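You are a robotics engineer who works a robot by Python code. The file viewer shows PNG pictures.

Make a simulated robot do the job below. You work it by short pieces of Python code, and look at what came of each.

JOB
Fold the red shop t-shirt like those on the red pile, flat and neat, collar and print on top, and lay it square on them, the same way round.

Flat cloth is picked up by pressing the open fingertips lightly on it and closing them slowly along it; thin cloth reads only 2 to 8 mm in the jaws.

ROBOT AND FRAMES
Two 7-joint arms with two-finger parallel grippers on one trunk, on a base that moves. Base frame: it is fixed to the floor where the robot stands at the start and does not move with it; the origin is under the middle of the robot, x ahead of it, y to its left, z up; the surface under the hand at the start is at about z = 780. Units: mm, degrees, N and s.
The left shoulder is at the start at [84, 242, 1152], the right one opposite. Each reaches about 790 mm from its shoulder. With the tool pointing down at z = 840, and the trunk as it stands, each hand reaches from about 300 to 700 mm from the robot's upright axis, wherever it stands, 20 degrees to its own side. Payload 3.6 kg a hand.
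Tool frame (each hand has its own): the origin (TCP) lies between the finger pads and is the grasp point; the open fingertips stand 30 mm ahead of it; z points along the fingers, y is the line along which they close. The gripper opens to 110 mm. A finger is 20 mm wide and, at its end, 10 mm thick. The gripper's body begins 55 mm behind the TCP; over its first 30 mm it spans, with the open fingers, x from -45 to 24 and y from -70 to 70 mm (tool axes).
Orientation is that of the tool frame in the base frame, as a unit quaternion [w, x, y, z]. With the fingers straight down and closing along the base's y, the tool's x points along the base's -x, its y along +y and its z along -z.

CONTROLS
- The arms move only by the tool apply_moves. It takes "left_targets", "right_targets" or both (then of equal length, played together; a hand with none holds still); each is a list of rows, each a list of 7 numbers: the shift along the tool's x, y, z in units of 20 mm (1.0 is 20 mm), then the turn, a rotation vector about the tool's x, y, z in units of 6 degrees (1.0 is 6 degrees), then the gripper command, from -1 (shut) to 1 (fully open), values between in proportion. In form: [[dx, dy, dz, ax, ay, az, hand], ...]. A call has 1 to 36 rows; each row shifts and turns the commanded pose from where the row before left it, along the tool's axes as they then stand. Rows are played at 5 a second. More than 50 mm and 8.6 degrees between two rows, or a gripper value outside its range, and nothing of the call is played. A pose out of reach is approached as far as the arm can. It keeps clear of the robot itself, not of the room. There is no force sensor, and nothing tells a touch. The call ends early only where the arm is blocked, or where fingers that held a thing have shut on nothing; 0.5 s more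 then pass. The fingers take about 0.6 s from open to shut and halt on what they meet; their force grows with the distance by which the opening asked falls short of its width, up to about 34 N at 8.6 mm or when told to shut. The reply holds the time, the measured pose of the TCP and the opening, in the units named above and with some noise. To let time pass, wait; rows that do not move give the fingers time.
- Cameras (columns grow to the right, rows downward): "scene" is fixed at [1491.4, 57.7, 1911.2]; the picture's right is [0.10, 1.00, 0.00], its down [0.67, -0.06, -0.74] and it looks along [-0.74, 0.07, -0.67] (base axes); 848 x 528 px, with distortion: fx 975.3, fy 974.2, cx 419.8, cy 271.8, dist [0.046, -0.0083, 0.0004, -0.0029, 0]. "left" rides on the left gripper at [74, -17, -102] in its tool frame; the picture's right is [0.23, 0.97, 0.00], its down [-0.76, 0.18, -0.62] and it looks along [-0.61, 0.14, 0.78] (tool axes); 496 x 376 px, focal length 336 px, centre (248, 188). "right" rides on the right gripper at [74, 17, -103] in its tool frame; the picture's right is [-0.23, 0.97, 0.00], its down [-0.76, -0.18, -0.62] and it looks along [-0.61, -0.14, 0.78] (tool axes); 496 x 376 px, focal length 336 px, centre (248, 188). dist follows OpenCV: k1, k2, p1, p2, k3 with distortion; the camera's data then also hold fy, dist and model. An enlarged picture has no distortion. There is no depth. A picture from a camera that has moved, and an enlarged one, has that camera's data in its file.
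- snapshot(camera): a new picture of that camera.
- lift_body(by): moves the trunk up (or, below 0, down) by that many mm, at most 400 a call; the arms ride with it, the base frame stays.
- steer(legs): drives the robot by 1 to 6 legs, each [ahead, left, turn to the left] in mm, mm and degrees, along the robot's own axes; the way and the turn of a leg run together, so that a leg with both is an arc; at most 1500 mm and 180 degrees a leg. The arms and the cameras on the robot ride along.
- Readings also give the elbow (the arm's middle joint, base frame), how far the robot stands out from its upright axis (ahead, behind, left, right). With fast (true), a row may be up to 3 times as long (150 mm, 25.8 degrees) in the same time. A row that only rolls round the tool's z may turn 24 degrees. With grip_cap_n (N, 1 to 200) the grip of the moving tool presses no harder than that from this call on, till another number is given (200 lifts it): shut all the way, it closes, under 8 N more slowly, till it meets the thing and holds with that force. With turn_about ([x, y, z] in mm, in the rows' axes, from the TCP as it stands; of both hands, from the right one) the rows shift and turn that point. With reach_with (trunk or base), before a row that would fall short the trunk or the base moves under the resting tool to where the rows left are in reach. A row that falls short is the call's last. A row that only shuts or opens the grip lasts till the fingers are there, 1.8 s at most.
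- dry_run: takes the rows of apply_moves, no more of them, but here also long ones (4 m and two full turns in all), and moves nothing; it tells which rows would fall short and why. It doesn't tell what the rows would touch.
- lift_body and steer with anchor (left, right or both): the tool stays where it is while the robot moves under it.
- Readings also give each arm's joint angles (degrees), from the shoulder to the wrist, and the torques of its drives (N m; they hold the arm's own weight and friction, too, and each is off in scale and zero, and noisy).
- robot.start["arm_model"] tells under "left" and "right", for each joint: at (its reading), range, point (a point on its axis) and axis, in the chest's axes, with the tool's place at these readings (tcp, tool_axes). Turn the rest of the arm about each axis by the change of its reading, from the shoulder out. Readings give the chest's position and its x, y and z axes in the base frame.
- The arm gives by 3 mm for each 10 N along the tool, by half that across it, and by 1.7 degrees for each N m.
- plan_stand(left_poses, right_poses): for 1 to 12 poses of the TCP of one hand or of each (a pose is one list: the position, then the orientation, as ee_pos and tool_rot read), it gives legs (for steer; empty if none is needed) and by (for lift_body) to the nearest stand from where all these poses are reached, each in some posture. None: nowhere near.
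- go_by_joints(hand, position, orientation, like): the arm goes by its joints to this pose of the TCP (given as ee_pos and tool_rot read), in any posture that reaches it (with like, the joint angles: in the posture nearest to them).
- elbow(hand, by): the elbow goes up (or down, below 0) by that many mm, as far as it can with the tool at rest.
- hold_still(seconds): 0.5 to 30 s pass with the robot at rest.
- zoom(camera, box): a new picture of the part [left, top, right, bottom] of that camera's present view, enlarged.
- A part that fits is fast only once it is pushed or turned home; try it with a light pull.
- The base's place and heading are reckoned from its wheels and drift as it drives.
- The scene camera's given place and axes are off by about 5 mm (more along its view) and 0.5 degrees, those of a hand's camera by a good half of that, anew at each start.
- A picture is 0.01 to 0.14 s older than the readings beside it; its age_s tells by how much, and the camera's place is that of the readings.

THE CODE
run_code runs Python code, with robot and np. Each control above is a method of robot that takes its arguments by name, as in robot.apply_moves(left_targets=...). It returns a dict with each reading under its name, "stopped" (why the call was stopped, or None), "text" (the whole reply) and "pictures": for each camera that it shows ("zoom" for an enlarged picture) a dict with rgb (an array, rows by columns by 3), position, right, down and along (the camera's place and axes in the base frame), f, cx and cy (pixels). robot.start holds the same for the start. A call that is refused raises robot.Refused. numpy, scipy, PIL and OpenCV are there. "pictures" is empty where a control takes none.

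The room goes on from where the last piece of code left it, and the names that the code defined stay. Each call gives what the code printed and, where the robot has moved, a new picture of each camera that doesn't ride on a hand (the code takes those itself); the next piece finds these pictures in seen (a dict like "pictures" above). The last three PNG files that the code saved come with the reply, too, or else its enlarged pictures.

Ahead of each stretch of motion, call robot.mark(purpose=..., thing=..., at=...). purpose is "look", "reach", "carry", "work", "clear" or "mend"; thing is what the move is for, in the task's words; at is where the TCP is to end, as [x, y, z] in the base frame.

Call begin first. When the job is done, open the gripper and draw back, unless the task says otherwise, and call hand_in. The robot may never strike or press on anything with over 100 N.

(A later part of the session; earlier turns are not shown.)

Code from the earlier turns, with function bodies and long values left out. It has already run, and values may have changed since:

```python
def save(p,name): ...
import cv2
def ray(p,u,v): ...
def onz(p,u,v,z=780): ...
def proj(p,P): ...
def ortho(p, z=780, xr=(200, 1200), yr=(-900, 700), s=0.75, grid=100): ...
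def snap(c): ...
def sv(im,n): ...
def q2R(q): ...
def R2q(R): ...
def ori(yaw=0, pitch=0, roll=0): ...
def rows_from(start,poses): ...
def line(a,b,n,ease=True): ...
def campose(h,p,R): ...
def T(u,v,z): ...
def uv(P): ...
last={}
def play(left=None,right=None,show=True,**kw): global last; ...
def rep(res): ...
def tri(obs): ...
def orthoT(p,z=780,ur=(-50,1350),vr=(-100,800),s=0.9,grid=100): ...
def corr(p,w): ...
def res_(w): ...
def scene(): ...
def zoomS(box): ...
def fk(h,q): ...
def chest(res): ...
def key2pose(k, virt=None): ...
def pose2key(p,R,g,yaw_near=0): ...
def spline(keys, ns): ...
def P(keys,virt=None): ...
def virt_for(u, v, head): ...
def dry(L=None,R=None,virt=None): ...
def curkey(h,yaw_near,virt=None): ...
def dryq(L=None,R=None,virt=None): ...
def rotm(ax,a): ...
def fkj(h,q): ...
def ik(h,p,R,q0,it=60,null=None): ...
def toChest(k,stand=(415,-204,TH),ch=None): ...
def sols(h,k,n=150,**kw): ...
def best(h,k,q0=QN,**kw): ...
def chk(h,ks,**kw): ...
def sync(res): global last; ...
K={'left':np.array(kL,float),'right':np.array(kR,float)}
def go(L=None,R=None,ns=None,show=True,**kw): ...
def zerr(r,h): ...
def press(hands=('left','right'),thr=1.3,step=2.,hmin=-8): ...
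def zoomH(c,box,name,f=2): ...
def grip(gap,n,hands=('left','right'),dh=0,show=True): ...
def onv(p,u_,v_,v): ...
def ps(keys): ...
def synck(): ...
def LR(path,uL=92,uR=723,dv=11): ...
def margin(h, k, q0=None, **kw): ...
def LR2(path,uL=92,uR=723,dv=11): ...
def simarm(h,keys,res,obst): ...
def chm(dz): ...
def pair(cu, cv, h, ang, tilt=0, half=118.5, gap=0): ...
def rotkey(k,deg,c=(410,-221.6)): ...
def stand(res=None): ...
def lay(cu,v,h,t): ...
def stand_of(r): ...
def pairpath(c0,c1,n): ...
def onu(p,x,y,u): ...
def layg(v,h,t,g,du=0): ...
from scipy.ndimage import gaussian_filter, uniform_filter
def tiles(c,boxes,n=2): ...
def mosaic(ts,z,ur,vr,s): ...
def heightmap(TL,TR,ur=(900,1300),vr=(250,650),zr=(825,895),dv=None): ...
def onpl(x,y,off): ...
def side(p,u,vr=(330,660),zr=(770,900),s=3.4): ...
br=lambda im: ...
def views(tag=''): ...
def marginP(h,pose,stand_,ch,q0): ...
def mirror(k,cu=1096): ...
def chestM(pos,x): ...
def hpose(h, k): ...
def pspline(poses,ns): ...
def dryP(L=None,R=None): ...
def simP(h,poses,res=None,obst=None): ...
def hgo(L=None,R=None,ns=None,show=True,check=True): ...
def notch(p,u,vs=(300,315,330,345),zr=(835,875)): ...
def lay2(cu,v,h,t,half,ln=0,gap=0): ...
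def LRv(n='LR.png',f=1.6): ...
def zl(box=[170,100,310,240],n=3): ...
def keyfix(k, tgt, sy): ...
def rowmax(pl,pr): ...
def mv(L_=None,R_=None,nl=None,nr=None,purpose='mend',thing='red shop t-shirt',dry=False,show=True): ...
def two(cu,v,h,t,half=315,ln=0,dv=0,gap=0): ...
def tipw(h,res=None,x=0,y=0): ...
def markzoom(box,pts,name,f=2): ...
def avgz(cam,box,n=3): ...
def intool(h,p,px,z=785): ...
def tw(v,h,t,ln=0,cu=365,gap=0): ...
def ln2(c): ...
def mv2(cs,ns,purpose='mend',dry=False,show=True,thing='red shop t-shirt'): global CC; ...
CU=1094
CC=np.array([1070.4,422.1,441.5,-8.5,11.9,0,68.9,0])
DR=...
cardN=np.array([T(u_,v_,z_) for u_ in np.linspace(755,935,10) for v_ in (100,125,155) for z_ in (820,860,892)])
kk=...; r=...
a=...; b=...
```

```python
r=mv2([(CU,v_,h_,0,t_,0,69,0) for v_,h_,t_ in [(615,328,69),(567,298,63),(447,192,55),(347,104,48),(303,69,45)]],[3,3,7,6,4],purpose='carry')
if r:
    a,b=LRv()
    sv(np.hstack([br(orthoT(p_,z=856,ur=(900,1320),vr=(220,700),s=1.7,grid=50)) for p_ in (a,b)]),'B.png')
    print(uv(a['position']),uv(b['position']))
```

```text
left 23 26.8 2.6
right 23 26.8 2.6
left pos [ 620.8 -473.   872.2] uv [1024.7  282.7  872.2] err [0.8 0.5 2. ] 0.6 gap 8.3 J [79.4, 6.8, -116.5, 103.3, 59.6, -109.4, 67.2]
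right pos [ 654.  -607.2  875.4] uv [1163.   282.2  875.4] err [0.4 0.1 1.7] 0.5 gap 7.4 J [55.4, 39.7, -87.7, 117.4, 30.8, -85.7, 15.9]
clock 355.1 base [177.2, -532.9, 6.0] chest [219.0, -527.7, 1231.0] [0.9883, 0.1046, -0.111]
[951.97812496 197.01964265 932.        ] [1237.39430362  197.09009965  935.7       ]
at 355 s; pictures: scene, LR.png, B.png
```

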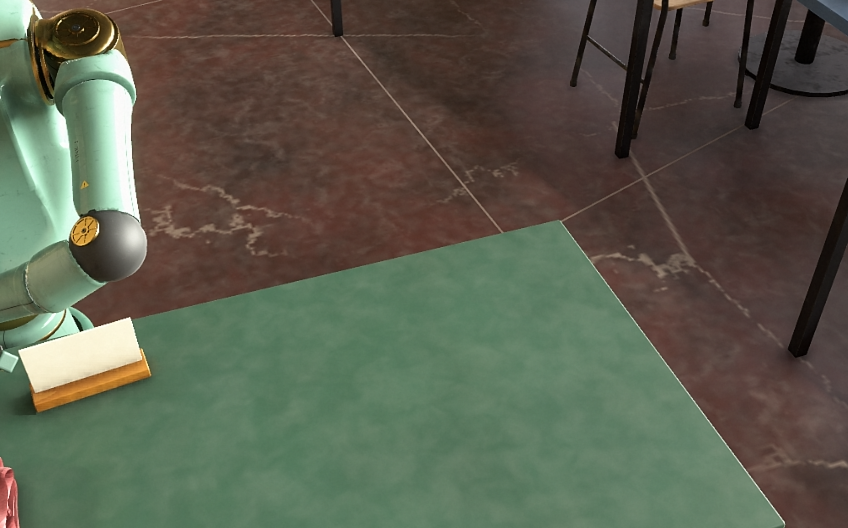

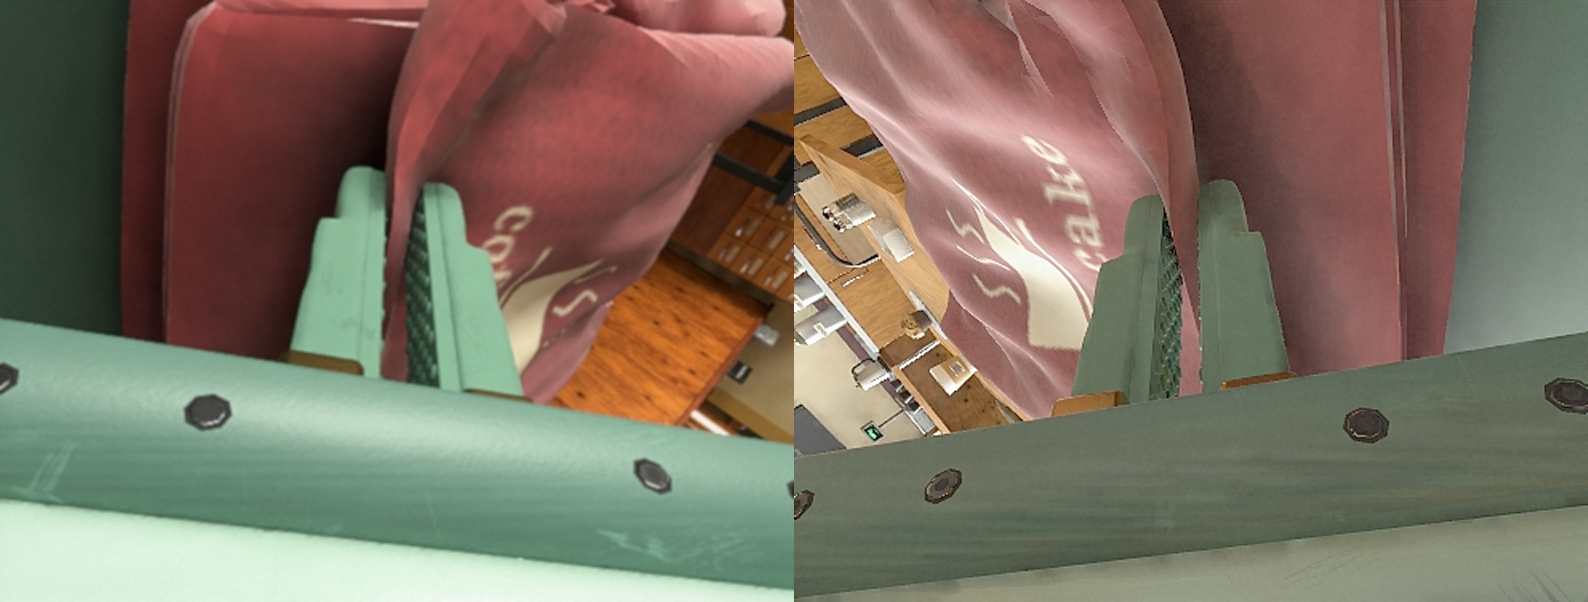

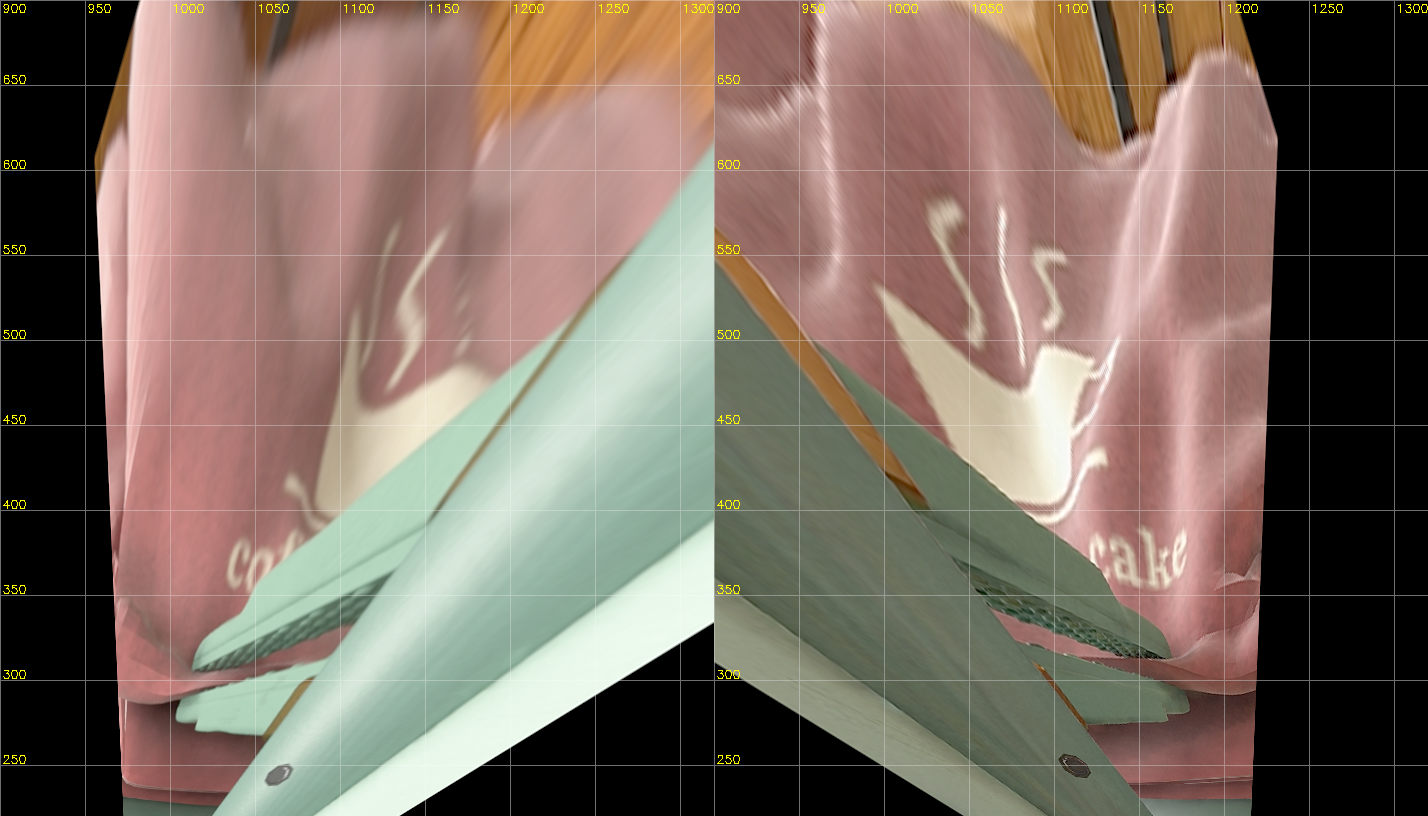

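```python
z1=robot.zoom(camera='left',box=[250,0,496,186])['pictures']['zoom']; z2=robot.zoom(camera='right',box=[0,0,246,186])['pictures']['zoom']
sv(np.hstack([br(cv2.resize(np.asarray(z['rgb']),None,fx=1.6,fy=1.6,interpolation=cv2.INTER_CUBIC)) for z in (z1,z2)]),'A.png')
z3=zoomS([0,420,120,528]); sv(np.asarray(z3['rgb']),'C.png')
for nm,p_,px in [('L near edge of pile',a,(170/1.6,200/1.6)),('L near-left corner',a,(205/1.6,12/1.6)),('R near edge',b,((1400-794)/1.6,200/1.6))]:
    print(nm,uv(onz(p_,*px,834)).round())
print(last['left_joint torques'],last['right_joint torques'])
```

```text
L near edge of pile [1017.  247.  834.]
L near-left corner [980. 255. 834.]
R near edge [1169.  252.  834.]
[13.31, -1.88, 6.2, 2.85, 0.59, 0.48, -0.03] [6.4, 1.65, 2.39, 6.01, 0.36, 0.15, 0.09]
at 355 s; pictures: A.png, C.png
```

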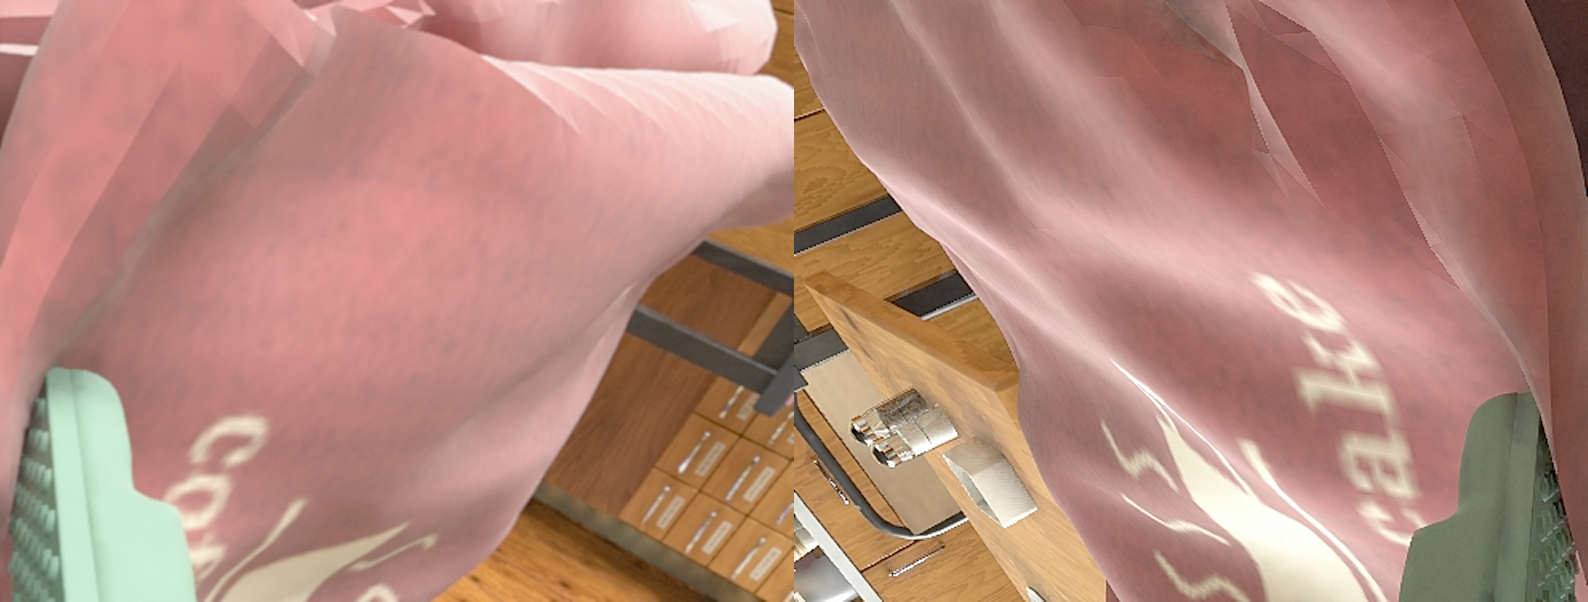

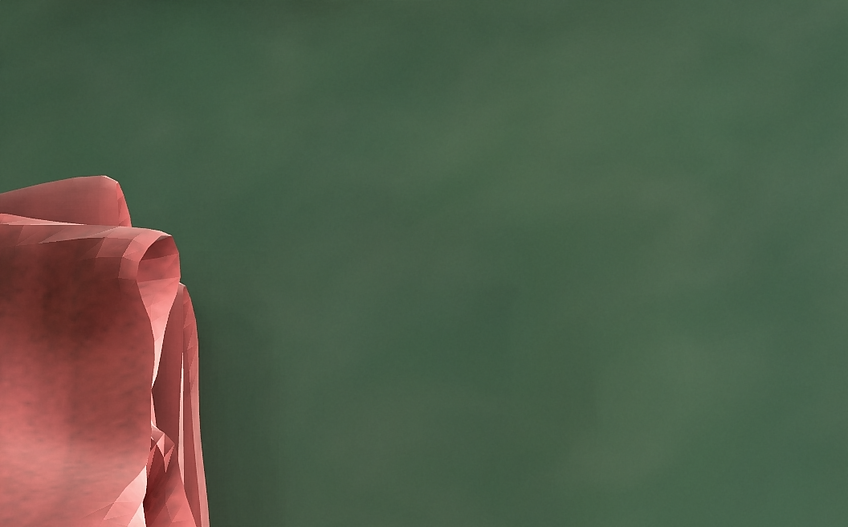

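```python
r=mv2([(CU,284,70,0,45,0,70,0)],[4],purpose='carry')
robot.mark(purpose='clear',thing='red shop t-shirt',at=key2pose((945,420,370,-90,2,0,110))[0].round().tolist())
cs=[(CU,284,72,0,45,0,70,14),(CU,283,76,0,45,0,70,24),(CU,282,79,0,45,0,70,30),(CU,282,79,0,45,0,70,30)]
kk=[ln2(c) for c in cs]; r=play(left=P([k[0] for k in kk]),right=P([k[1] for k in kk]),show=False); CC=np.array(cs[-1],float)
r=mv2([(CU,256,107,0,44,0,70,42),(CU+3,262,175,0,34,0,95,64),(1103,400,365,0,4,0,155,110)],[4,4,10],purpose='clear')
a,b=LRv()
sv(orthoT(a,z=858,ur=(860,1340),vr=(200,700),s=1.6,grid=50),'oL.png')
sv(br(orthoT(b,z=858,ur=(860,1340),vr=(200,700),s=1.6,grid=50)),'oR.png')
```

```text
left 4 6.8 0.0
right 4 6.8 0.0
left pos [ 601.9 -477.5  872.9] uv [1024.5  263.2  872.9] err [ 0.6 -0.4  1.7] 0.6 gap 8.1 J [78.3, 6.4, -116.5, 106.1, 61.1, -114.1, 71.1]
right pos [ 635.9 -613.2  876.1] uv [1164.4  263.2  876.1] err [ 0.5 -0.3  1.4] 0.5 gap 7.4 J [53.6, 41.3, -87.9, 121.0, 29.8, -88.1, 17.5]
clock 356.3 base [177.1, -532.9, 6.0] chest [219.0, -527.7, 1230.9] [0.9883, 0.1046, -0.1111]
left 18 35.2 3.8
right 18 35.5 3.8
left pos [ 714.2 -370.4 1174.5] uv [ 948.   398.3 1174.5] err [ 0.3  0.1 -0.4] 0.3 gap 109.8 J [108.0, 19.6, -82.7, 74.2, 139.3, -127.1, 18.6]
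right pos [ 789.2 -670.7 1178.4] uv [1257.5  397.8 1178.4] err [-0.2  0.5 -0. ] 0.3 gap 109.4 J [104.7, 26.1, -76.5, 64.5, 136.3, -133.2, -10.6]
clock 362.3 base [177.1, -532.9, 6.0] chest [219.3, -527.7, 1229.9] [0.9882, 0.1046, -0.1118]
at 362 s; pictures: scene, LR.png, oL.png, oR.png
```

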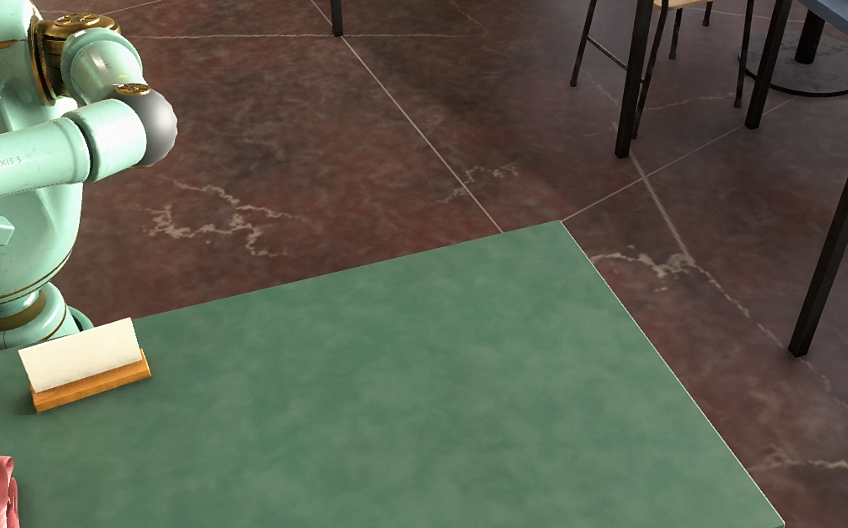

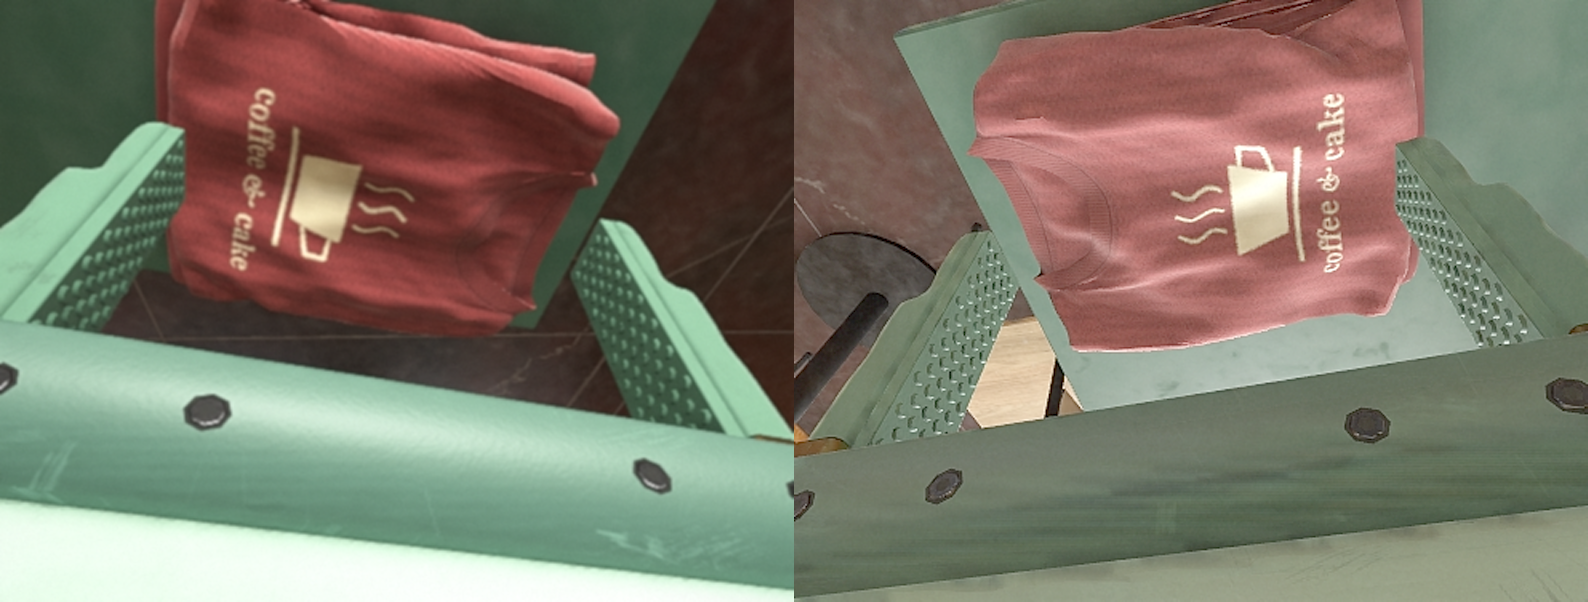

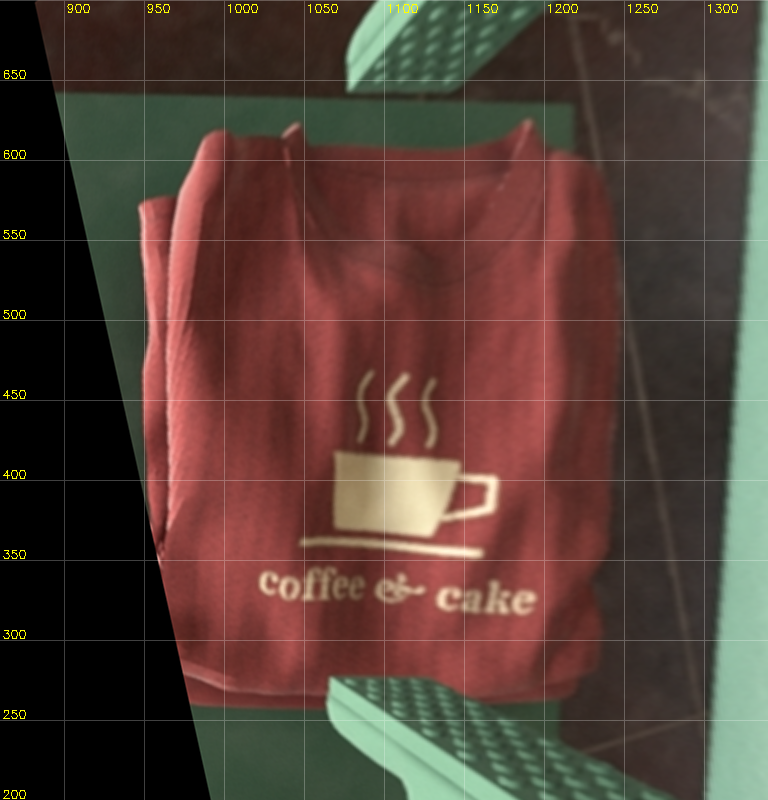

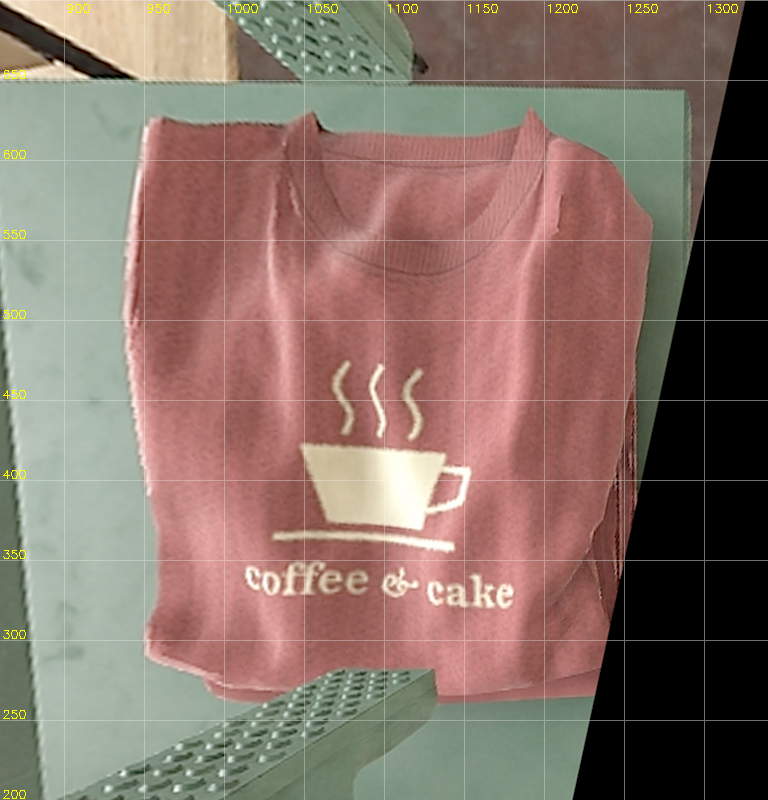

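```python
bxL=[[x,y,x+132,y+100] for x in (85,180,275) for y in (0,65,130)]
bxR=[[x,y,x+132,y+100] for x in (100,190,280) for y in (0,65,130)]
TL=tiles('left',bxL); TR=tiles('right',bxR)
zs_,(sc,sh,C)=heightmap(TL,TR,zr=(830,915))
Cs=np.array([gaussian_filter(c,3) for c in C]); Z=zs_[Cs.argmax(0)]; Q=Cs.max(0); print(sc,sh)
for v_ in range(620,260,-20):
    print(v_,' '.join(('%3d'%Z[int((650-v_)*1.2),int((u_-900)*1.2)] if Q[int((650-v_)*1.2),int((u_-900)*1.2)]>.3 else '  .') for u_ in range(940,1280,20)))
print('   ',' '.join('%3d'%(u_%1000) for u_ in range(940,1280,20)))
Zc=cv2.applyColorMap(np.clip((Z-835)*4,0,255).astype('uint8'),cv2.COLORMAP_JET)[...,::-1].copy(); Zc[Q<.3]=0
sv(cv2.resize(Zc,None,fx=1.6,fy=1.6),'Z.png')
z1=avgz('left',[85,0,400,238]); z2=avgz('right',[90,0,410,242])
sv(br(cv2.resize(z1['rgb'].astype('uint8'),None,fx=2,fy=2,interpolation=cv2.INTER_CUBIC)),'A.png');sv(br(cv2.resize(z2['rgb'].astype('uint8'),None,fx=2,fy=2,interpolation=cv2.INTER_CUBIC)),'B.png')
```

```text
0.40600857 4
620 831   . 841 846   . 858 854 832 832 832 860 860 857 856 850   .   .
600 849   . 855 892 888   . 854 839 830   . 885 861 858 860 895 852   .
580   . 887   . 892 849   . 854   . 853 831 842 858 839 863 862 889 847
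560 866 845 892   . 860 871 865 857 878 895 856 859 864 864 887 859 837
540 868 847 892 840 871 884 843   .   . 868   . 907 843 869 834 837 843
520 871 833 902 832 873 878 834 878 874 840   . 866 845 872   . 866   .
500 874 884 901 876 838 878 883 882 878 873 868 845 872 875   .   . 846
480 872   . 889 880 880 878 883 879 875 901 867 869 872 876 850   . 850
460 868 880 889 884 881 878 881 873 872 869 865 868 872 876 864 848 865
440 866 879 889 886 883 877 880 851 869 869 866 868 873 904 835 848 848
420 864 876 887 886 885 878 878 867 867 869 867 870 878 909 868 854 848
400 862 836 836 884 883 880 892 841 856 869 868 875 878 910 830 870   .
380 909 858   .   . 879 878 867 866 862 868 869 877 875 901 870   . 910
360   .   . 882   . 853 874 866 872 865 865 873 875 873 874 872   .   .
340   .   . 862 911 868 870 834 860 856   . 871 869 871 874   . 893   .
320   .   . 862 863 892 904 868 903 856 859 867 867 869 875 863 856   .
300   .   .   . 864 863 868 854 902 855 858 862 865 869 900 860   .   .
280   .   . 867   . 886 902   . 858 857 856 858 864 831 852 850   .   .
    940 960 980   0  20  40  60  80 100 120 140 160 180 200 220 240 260
at 362 s; pictures: Z.png, A.png, B.png
```

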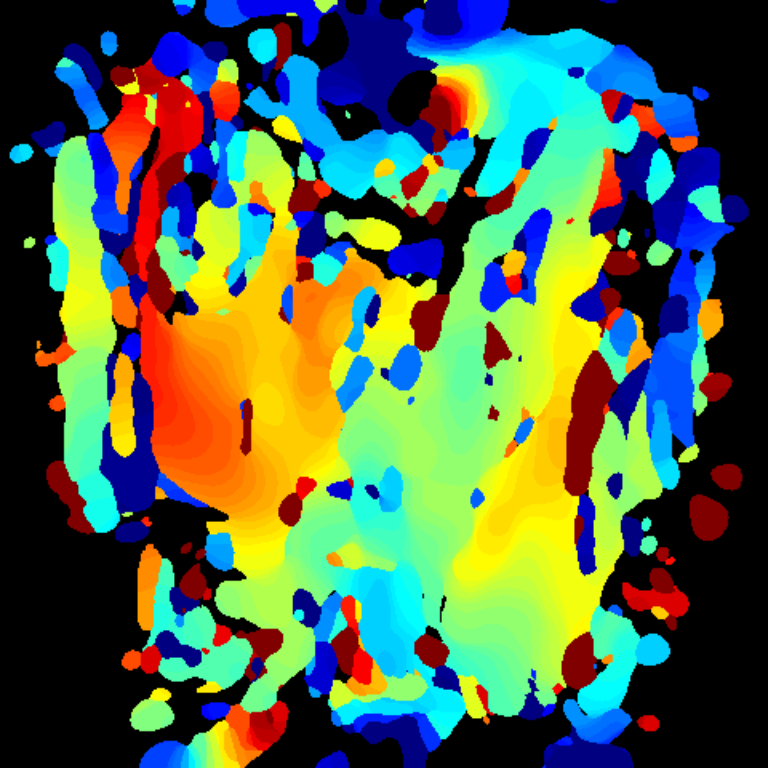

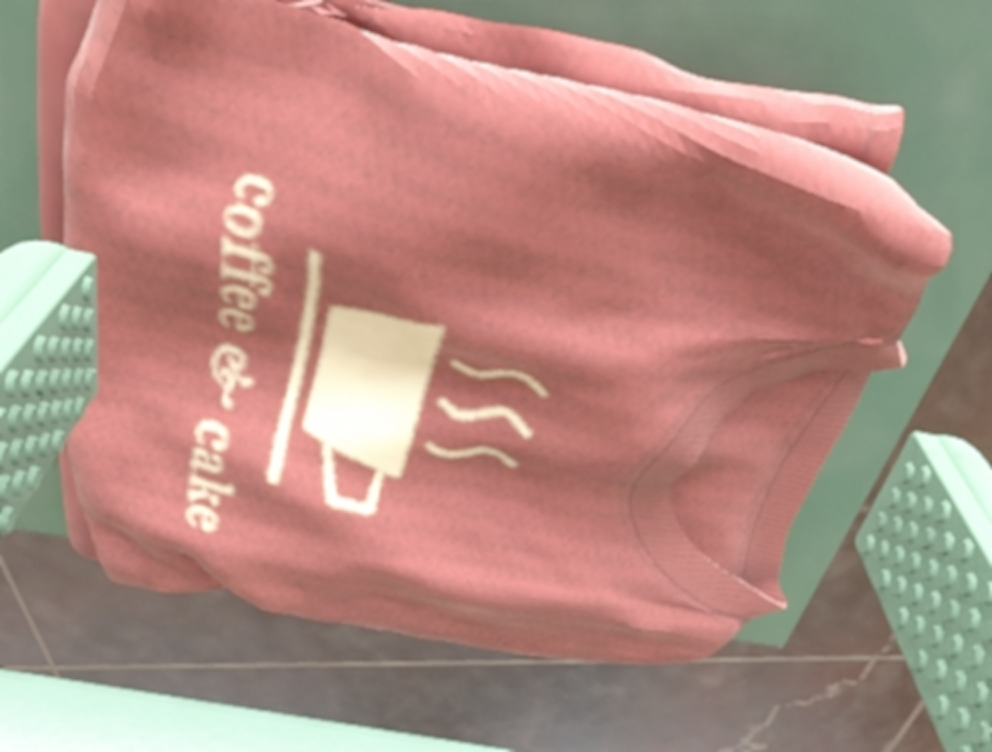

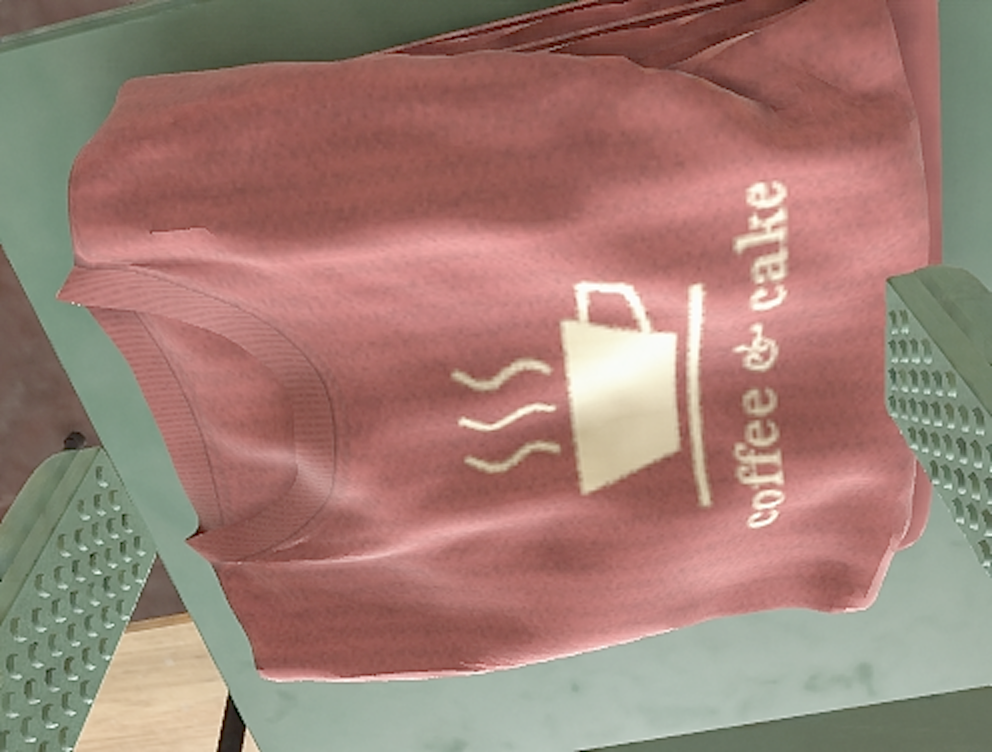

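```python
K['left'],K['right']=ln2(CC)
r=mv([(900,450,230,-90,10,-22,110),(885,475,95,-90,14,-42,110)],None,[6,7],purpose='reach')
if r:
    a=snap('left'); print(uv(a['position']))
    za=avgz('left',[60,0,496,330]); sv(br(cv2.resize(za['rgb'].astype('uint8'),None,fx=2.4,fy=2.4,interpolation=cv2.INTER_CUBIC)),'A.png')
    sv(br(side(za,965,vr=(250,670),zr=(770,920),s=3.2)),'B.png')
```

```text
left 13 35.0 5.0
left pos [ 763.5 -272.8  895.4] uv [865.3 469.8 895.4] err [ 0.3 -0.3 -1.2] 0.3 gap 109.8 J [55.3, 33.0, -49.6, 64.3, 109.4, -70.1, -58.9]
right pos [ 789.9 -670.6 1178.1] uv [1257.6  398.5 1178.1] err [ 0.5  0.6 -0.3] 0.3 gap 109.4 J [104.6, 26.1, -76.4, 64.4, 136.1, -133.1, -10.7]
clock 365.3 base [177.1, -532.9, 6.0] chest [219.5, -527.7, 1229.9] [0.9882, 0.1046, -0.112]
[742.84987018 446.06980437 917.5       ]
at 365 s; pictures: scene, A.png, B.png
```

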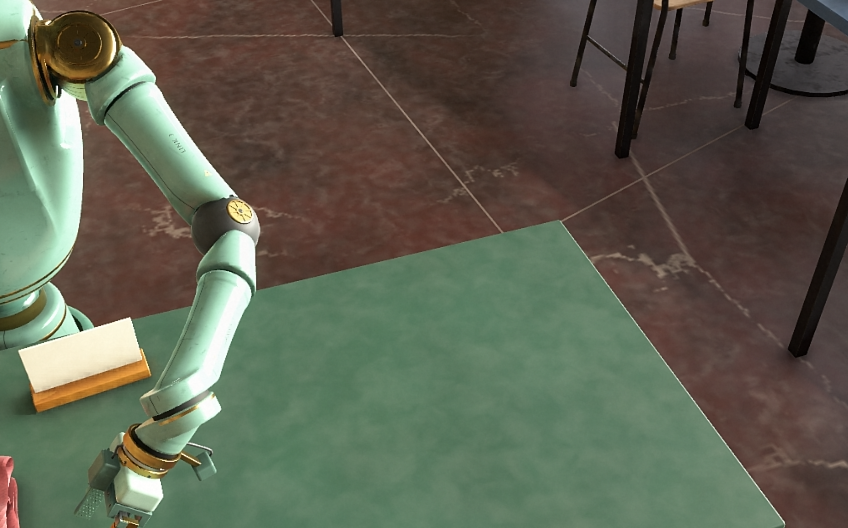

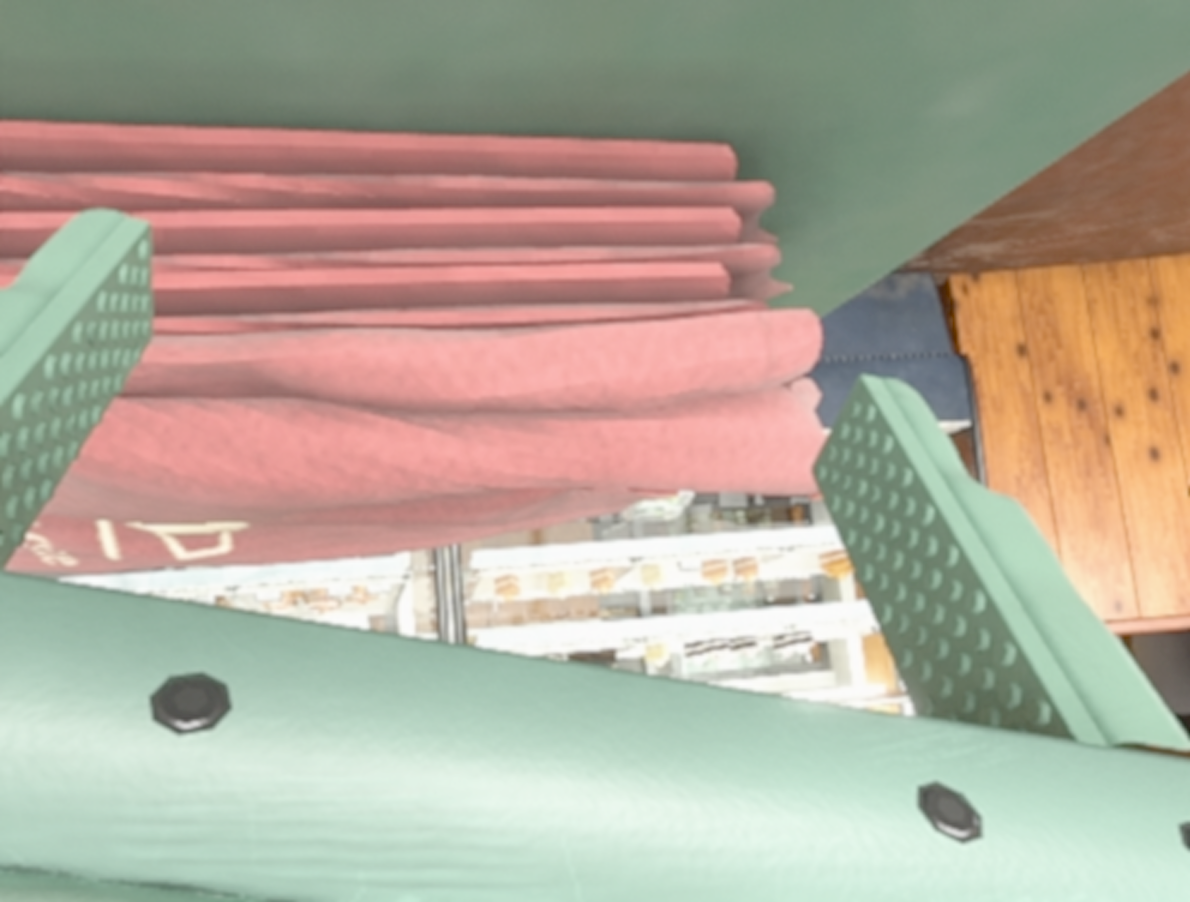

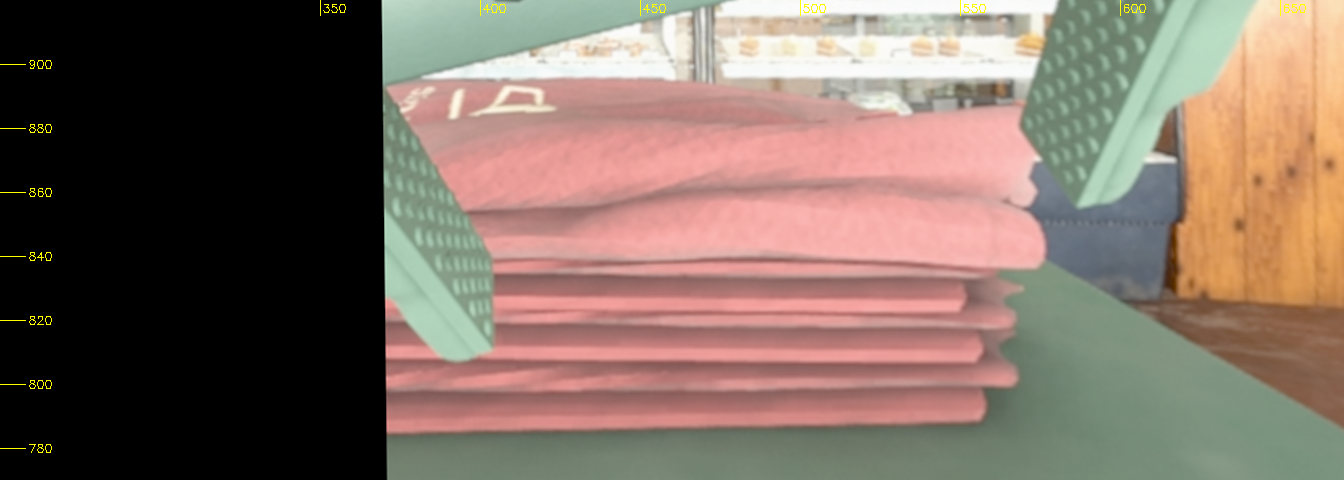

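```python
L_=[(925,520,150,-135,38,-24,60),(984,582,135,-180,62,0,24),(984,582,83,-180,62,0,24)]
mv(L_,None,[8,8,4],dry=True)
pl=P(spline([K['left']]+[np.array(k,float) for k in L_],[8,8,4]))
for o in simP('left',pl[::3]+[pl[-1]],obst=cardN): print(o)
box_=np.array([[x,y,z] for x in (-45,24) for y in (-70,70) for z in (-55,-85)]+[[x,y,30] for x in (-10,10) for y in (-1,1)])
for p,R,g in pl[::2]+[pl[-1]]:
    bb=box_.copy().astype(float); bb[8:,1]*=((g+1)*55/2+10); W=np.array([uv(p+R.apply(x)) for x in bb]); 
    print(W[:8][W[:8,2].argmin()].round(),W[8:][W[8:,2].argmin()].round())
```

```text
left 20 17.5 11.9
every row is in reach
([623.0, 171.0, 1064.0], 210, [56.0, 33.0, -50.0, 65.0, 108.0, -70.0, -59.0])
([618.0, 174.0, 1071.0], 219, [57.0, 35.0, -52.0, 74.0, 95.0, -65.0, -66.0])
([627.0, 182.0, 1078.0], 221, [60.0, 33.0, -56.0, 81.0, 74.0, -62.0, -73.0])
([660.0, 194.0, 1077.0], 207, [62.0, 27.0, -63.0, 80.0, 49.0, -61.0, -77.0])
([733.0, 208.0, 1078.0], 194, [66.0, 14.0, -73.0, 66.0, 23.0, -65.0, -80.0])
([768.0, 206.0, 1077.0], 191, [66.0, 8.0, -77.0, 55.0, 15.0, -64.0, -80.0])
([788.0, 198.0, 1066.0], 175, [64.0, 4.0, -80.0, 46.0, 9.0, -56.0, -77.0])
([790.0, 197.0, 1066.0], 174, [64.0, 4.0, -80.0, 45.0, 9.0, -56.0, -77.0])
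[810. 397. 905.] [877. 416. 854.]
[811. 408. 914.] [877. 435. 864.]
[815. 428. 929.] [879. 465. 881.]
[872. 401. 942.] [900. 480. 897.]
[876. 420. 931.] [910. 507. 903.]
[888. 449. 922.] [929. 540. 908.]
[904. 475. 920.] [951. 566. 911.]
[914. 486. 916.] [962. 577. 907.]
[914. 486. 892.] [962. 577. 883.]
[914. 486. 866.] [962. 577. 857.]
[914. 486. 863.] [962. 577. 854.]
at 365 s; pictures: scene
```

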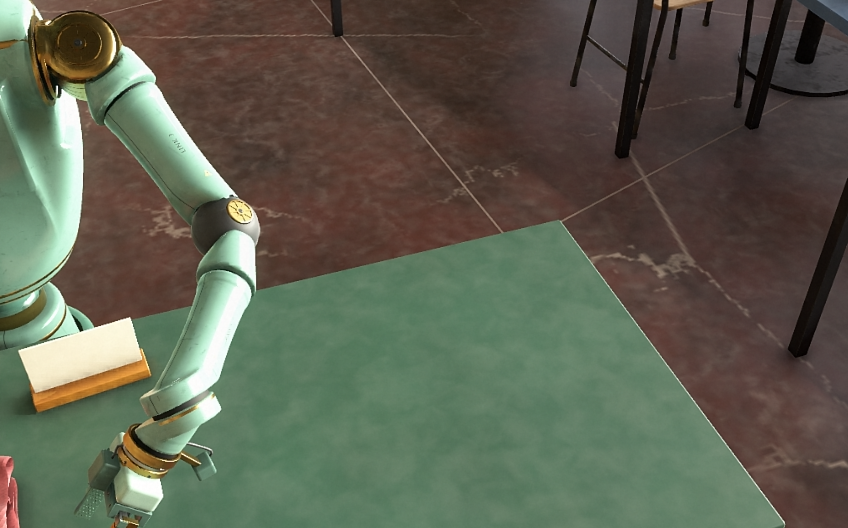

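```python
Rb4=avgz('right',[90,60,410,302])
L_=[(925,515,152,-135,39,-24,60),(986,572,138,-180,65,0,24),(986,572,82,-180,65,0,24)]
r=mv(L_,None,[11,12,5],purpose='work')
if r:
    print(zerr(r,'left'))
    a,b=LRv()
```

```text
left 28 14.7 7.8
left pos [ 866.1 -372.1  874.6] uv [986.6 545.2 874.6] err [ 0.5 -0.5 -0.1] 0.3 gap 21.8 J [61.6, 4.2, -78.5, 48.0, 2.8, -58.4, -72.7]
right pos [ 789.6 -670.5 1178.1] uv [1257.4  398.3 1178.1] err [ 0.2  0.7 -0.3] 0.3 gap 109.4 J [104.6, 26.0, -76.4, 64.4, 136.1, -133.1, -10.7]
clock 371.8 base [177.1, -532.9, 6.0] chest [219.2, -527.7, 1229.9] [0.9882, 0.1046, -0.1117]
-0.07854785222093597
at 372 s; pictures: scene, LR.png
```

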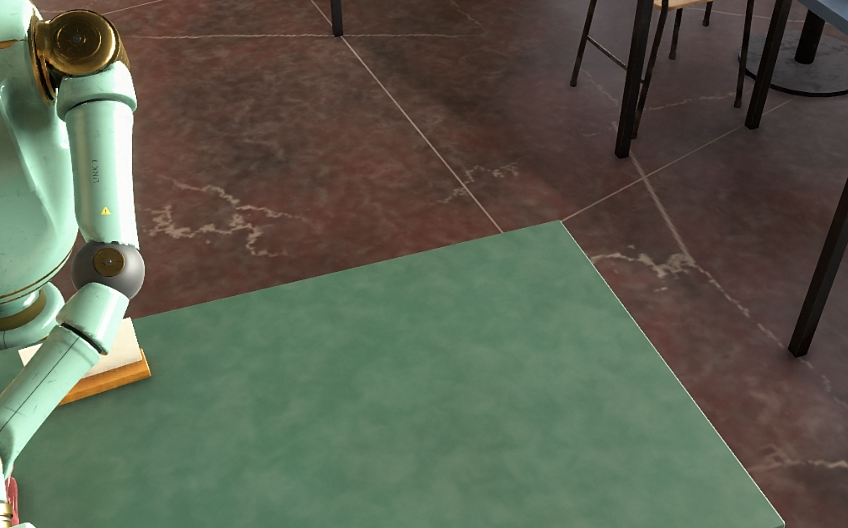

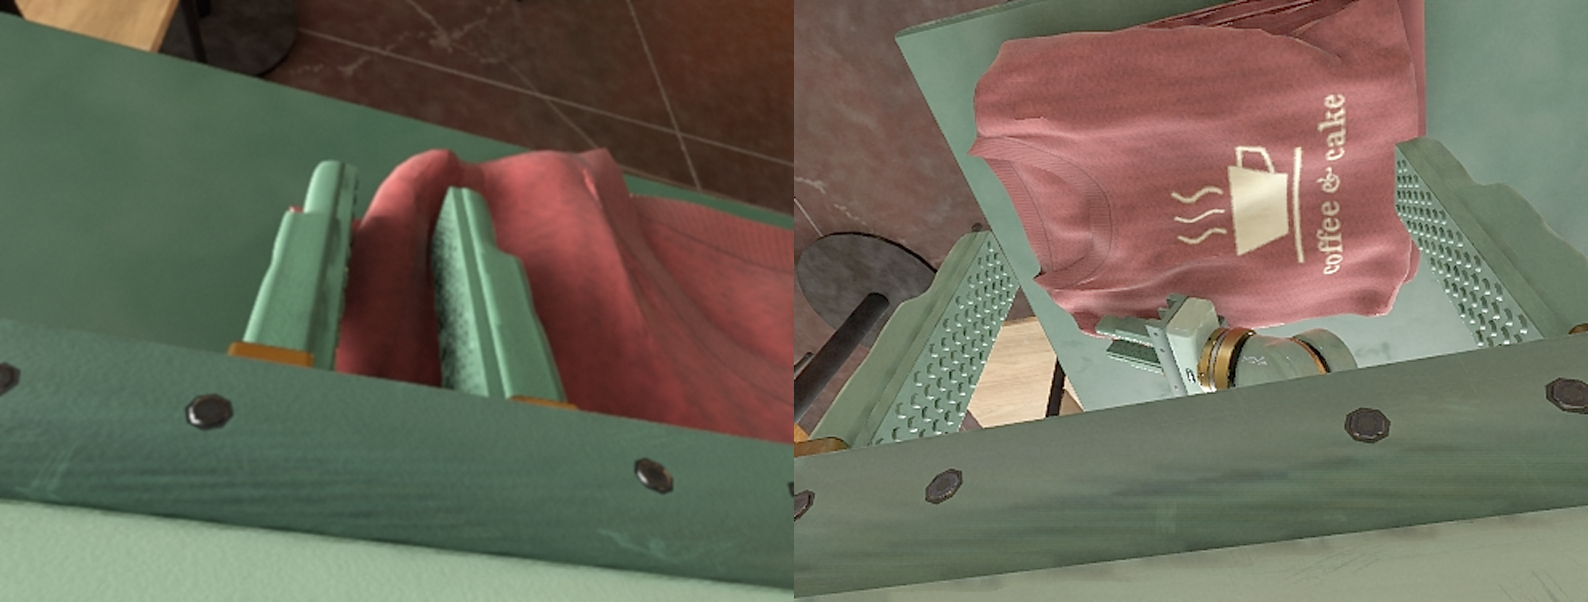

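```python
r=mv([(984,560,150,-180,63,0,24)],None,[5],purpose='clear')
Raf=avgz('right',[90,60,410,302])
sv(np.hstack([br(cv2.resize(z['rgb'].astype('uint8'),None,fx=1.6,fy=1.6,interpolation=cv2.INTER_CUBIC)) for z in (Rb4,Raf)]),'A.png')
a,b=LRv()
```

```text
left 5 21.0 0.6
left pos [ 854.5 -373.   943.1] uv [984.7 533.7 943.1] err [ 0.6 -0.6 -0.5] 0.4 gap 24.7 J [63.3, 11.0, -72.2, 67.0, 15.6, -73.0, -80.8]
right pos [ 789.9 -670.7 1178. ] uv [1257.7  398.5 1178. ] err [ 0.5  0.5 -0.4] 0.3 gap 109.4 J [104.6, 26.0, -76.4, 64.4, 136.1, -133.1, -10.7]
clock 373.6 base [177.1, -532.9, 6.0] chest [219.5, -527.8, 1229.9] [0.9882, 0.1046, -0.112]
at 374 s; pictures: scene, A.png, LR.png
```

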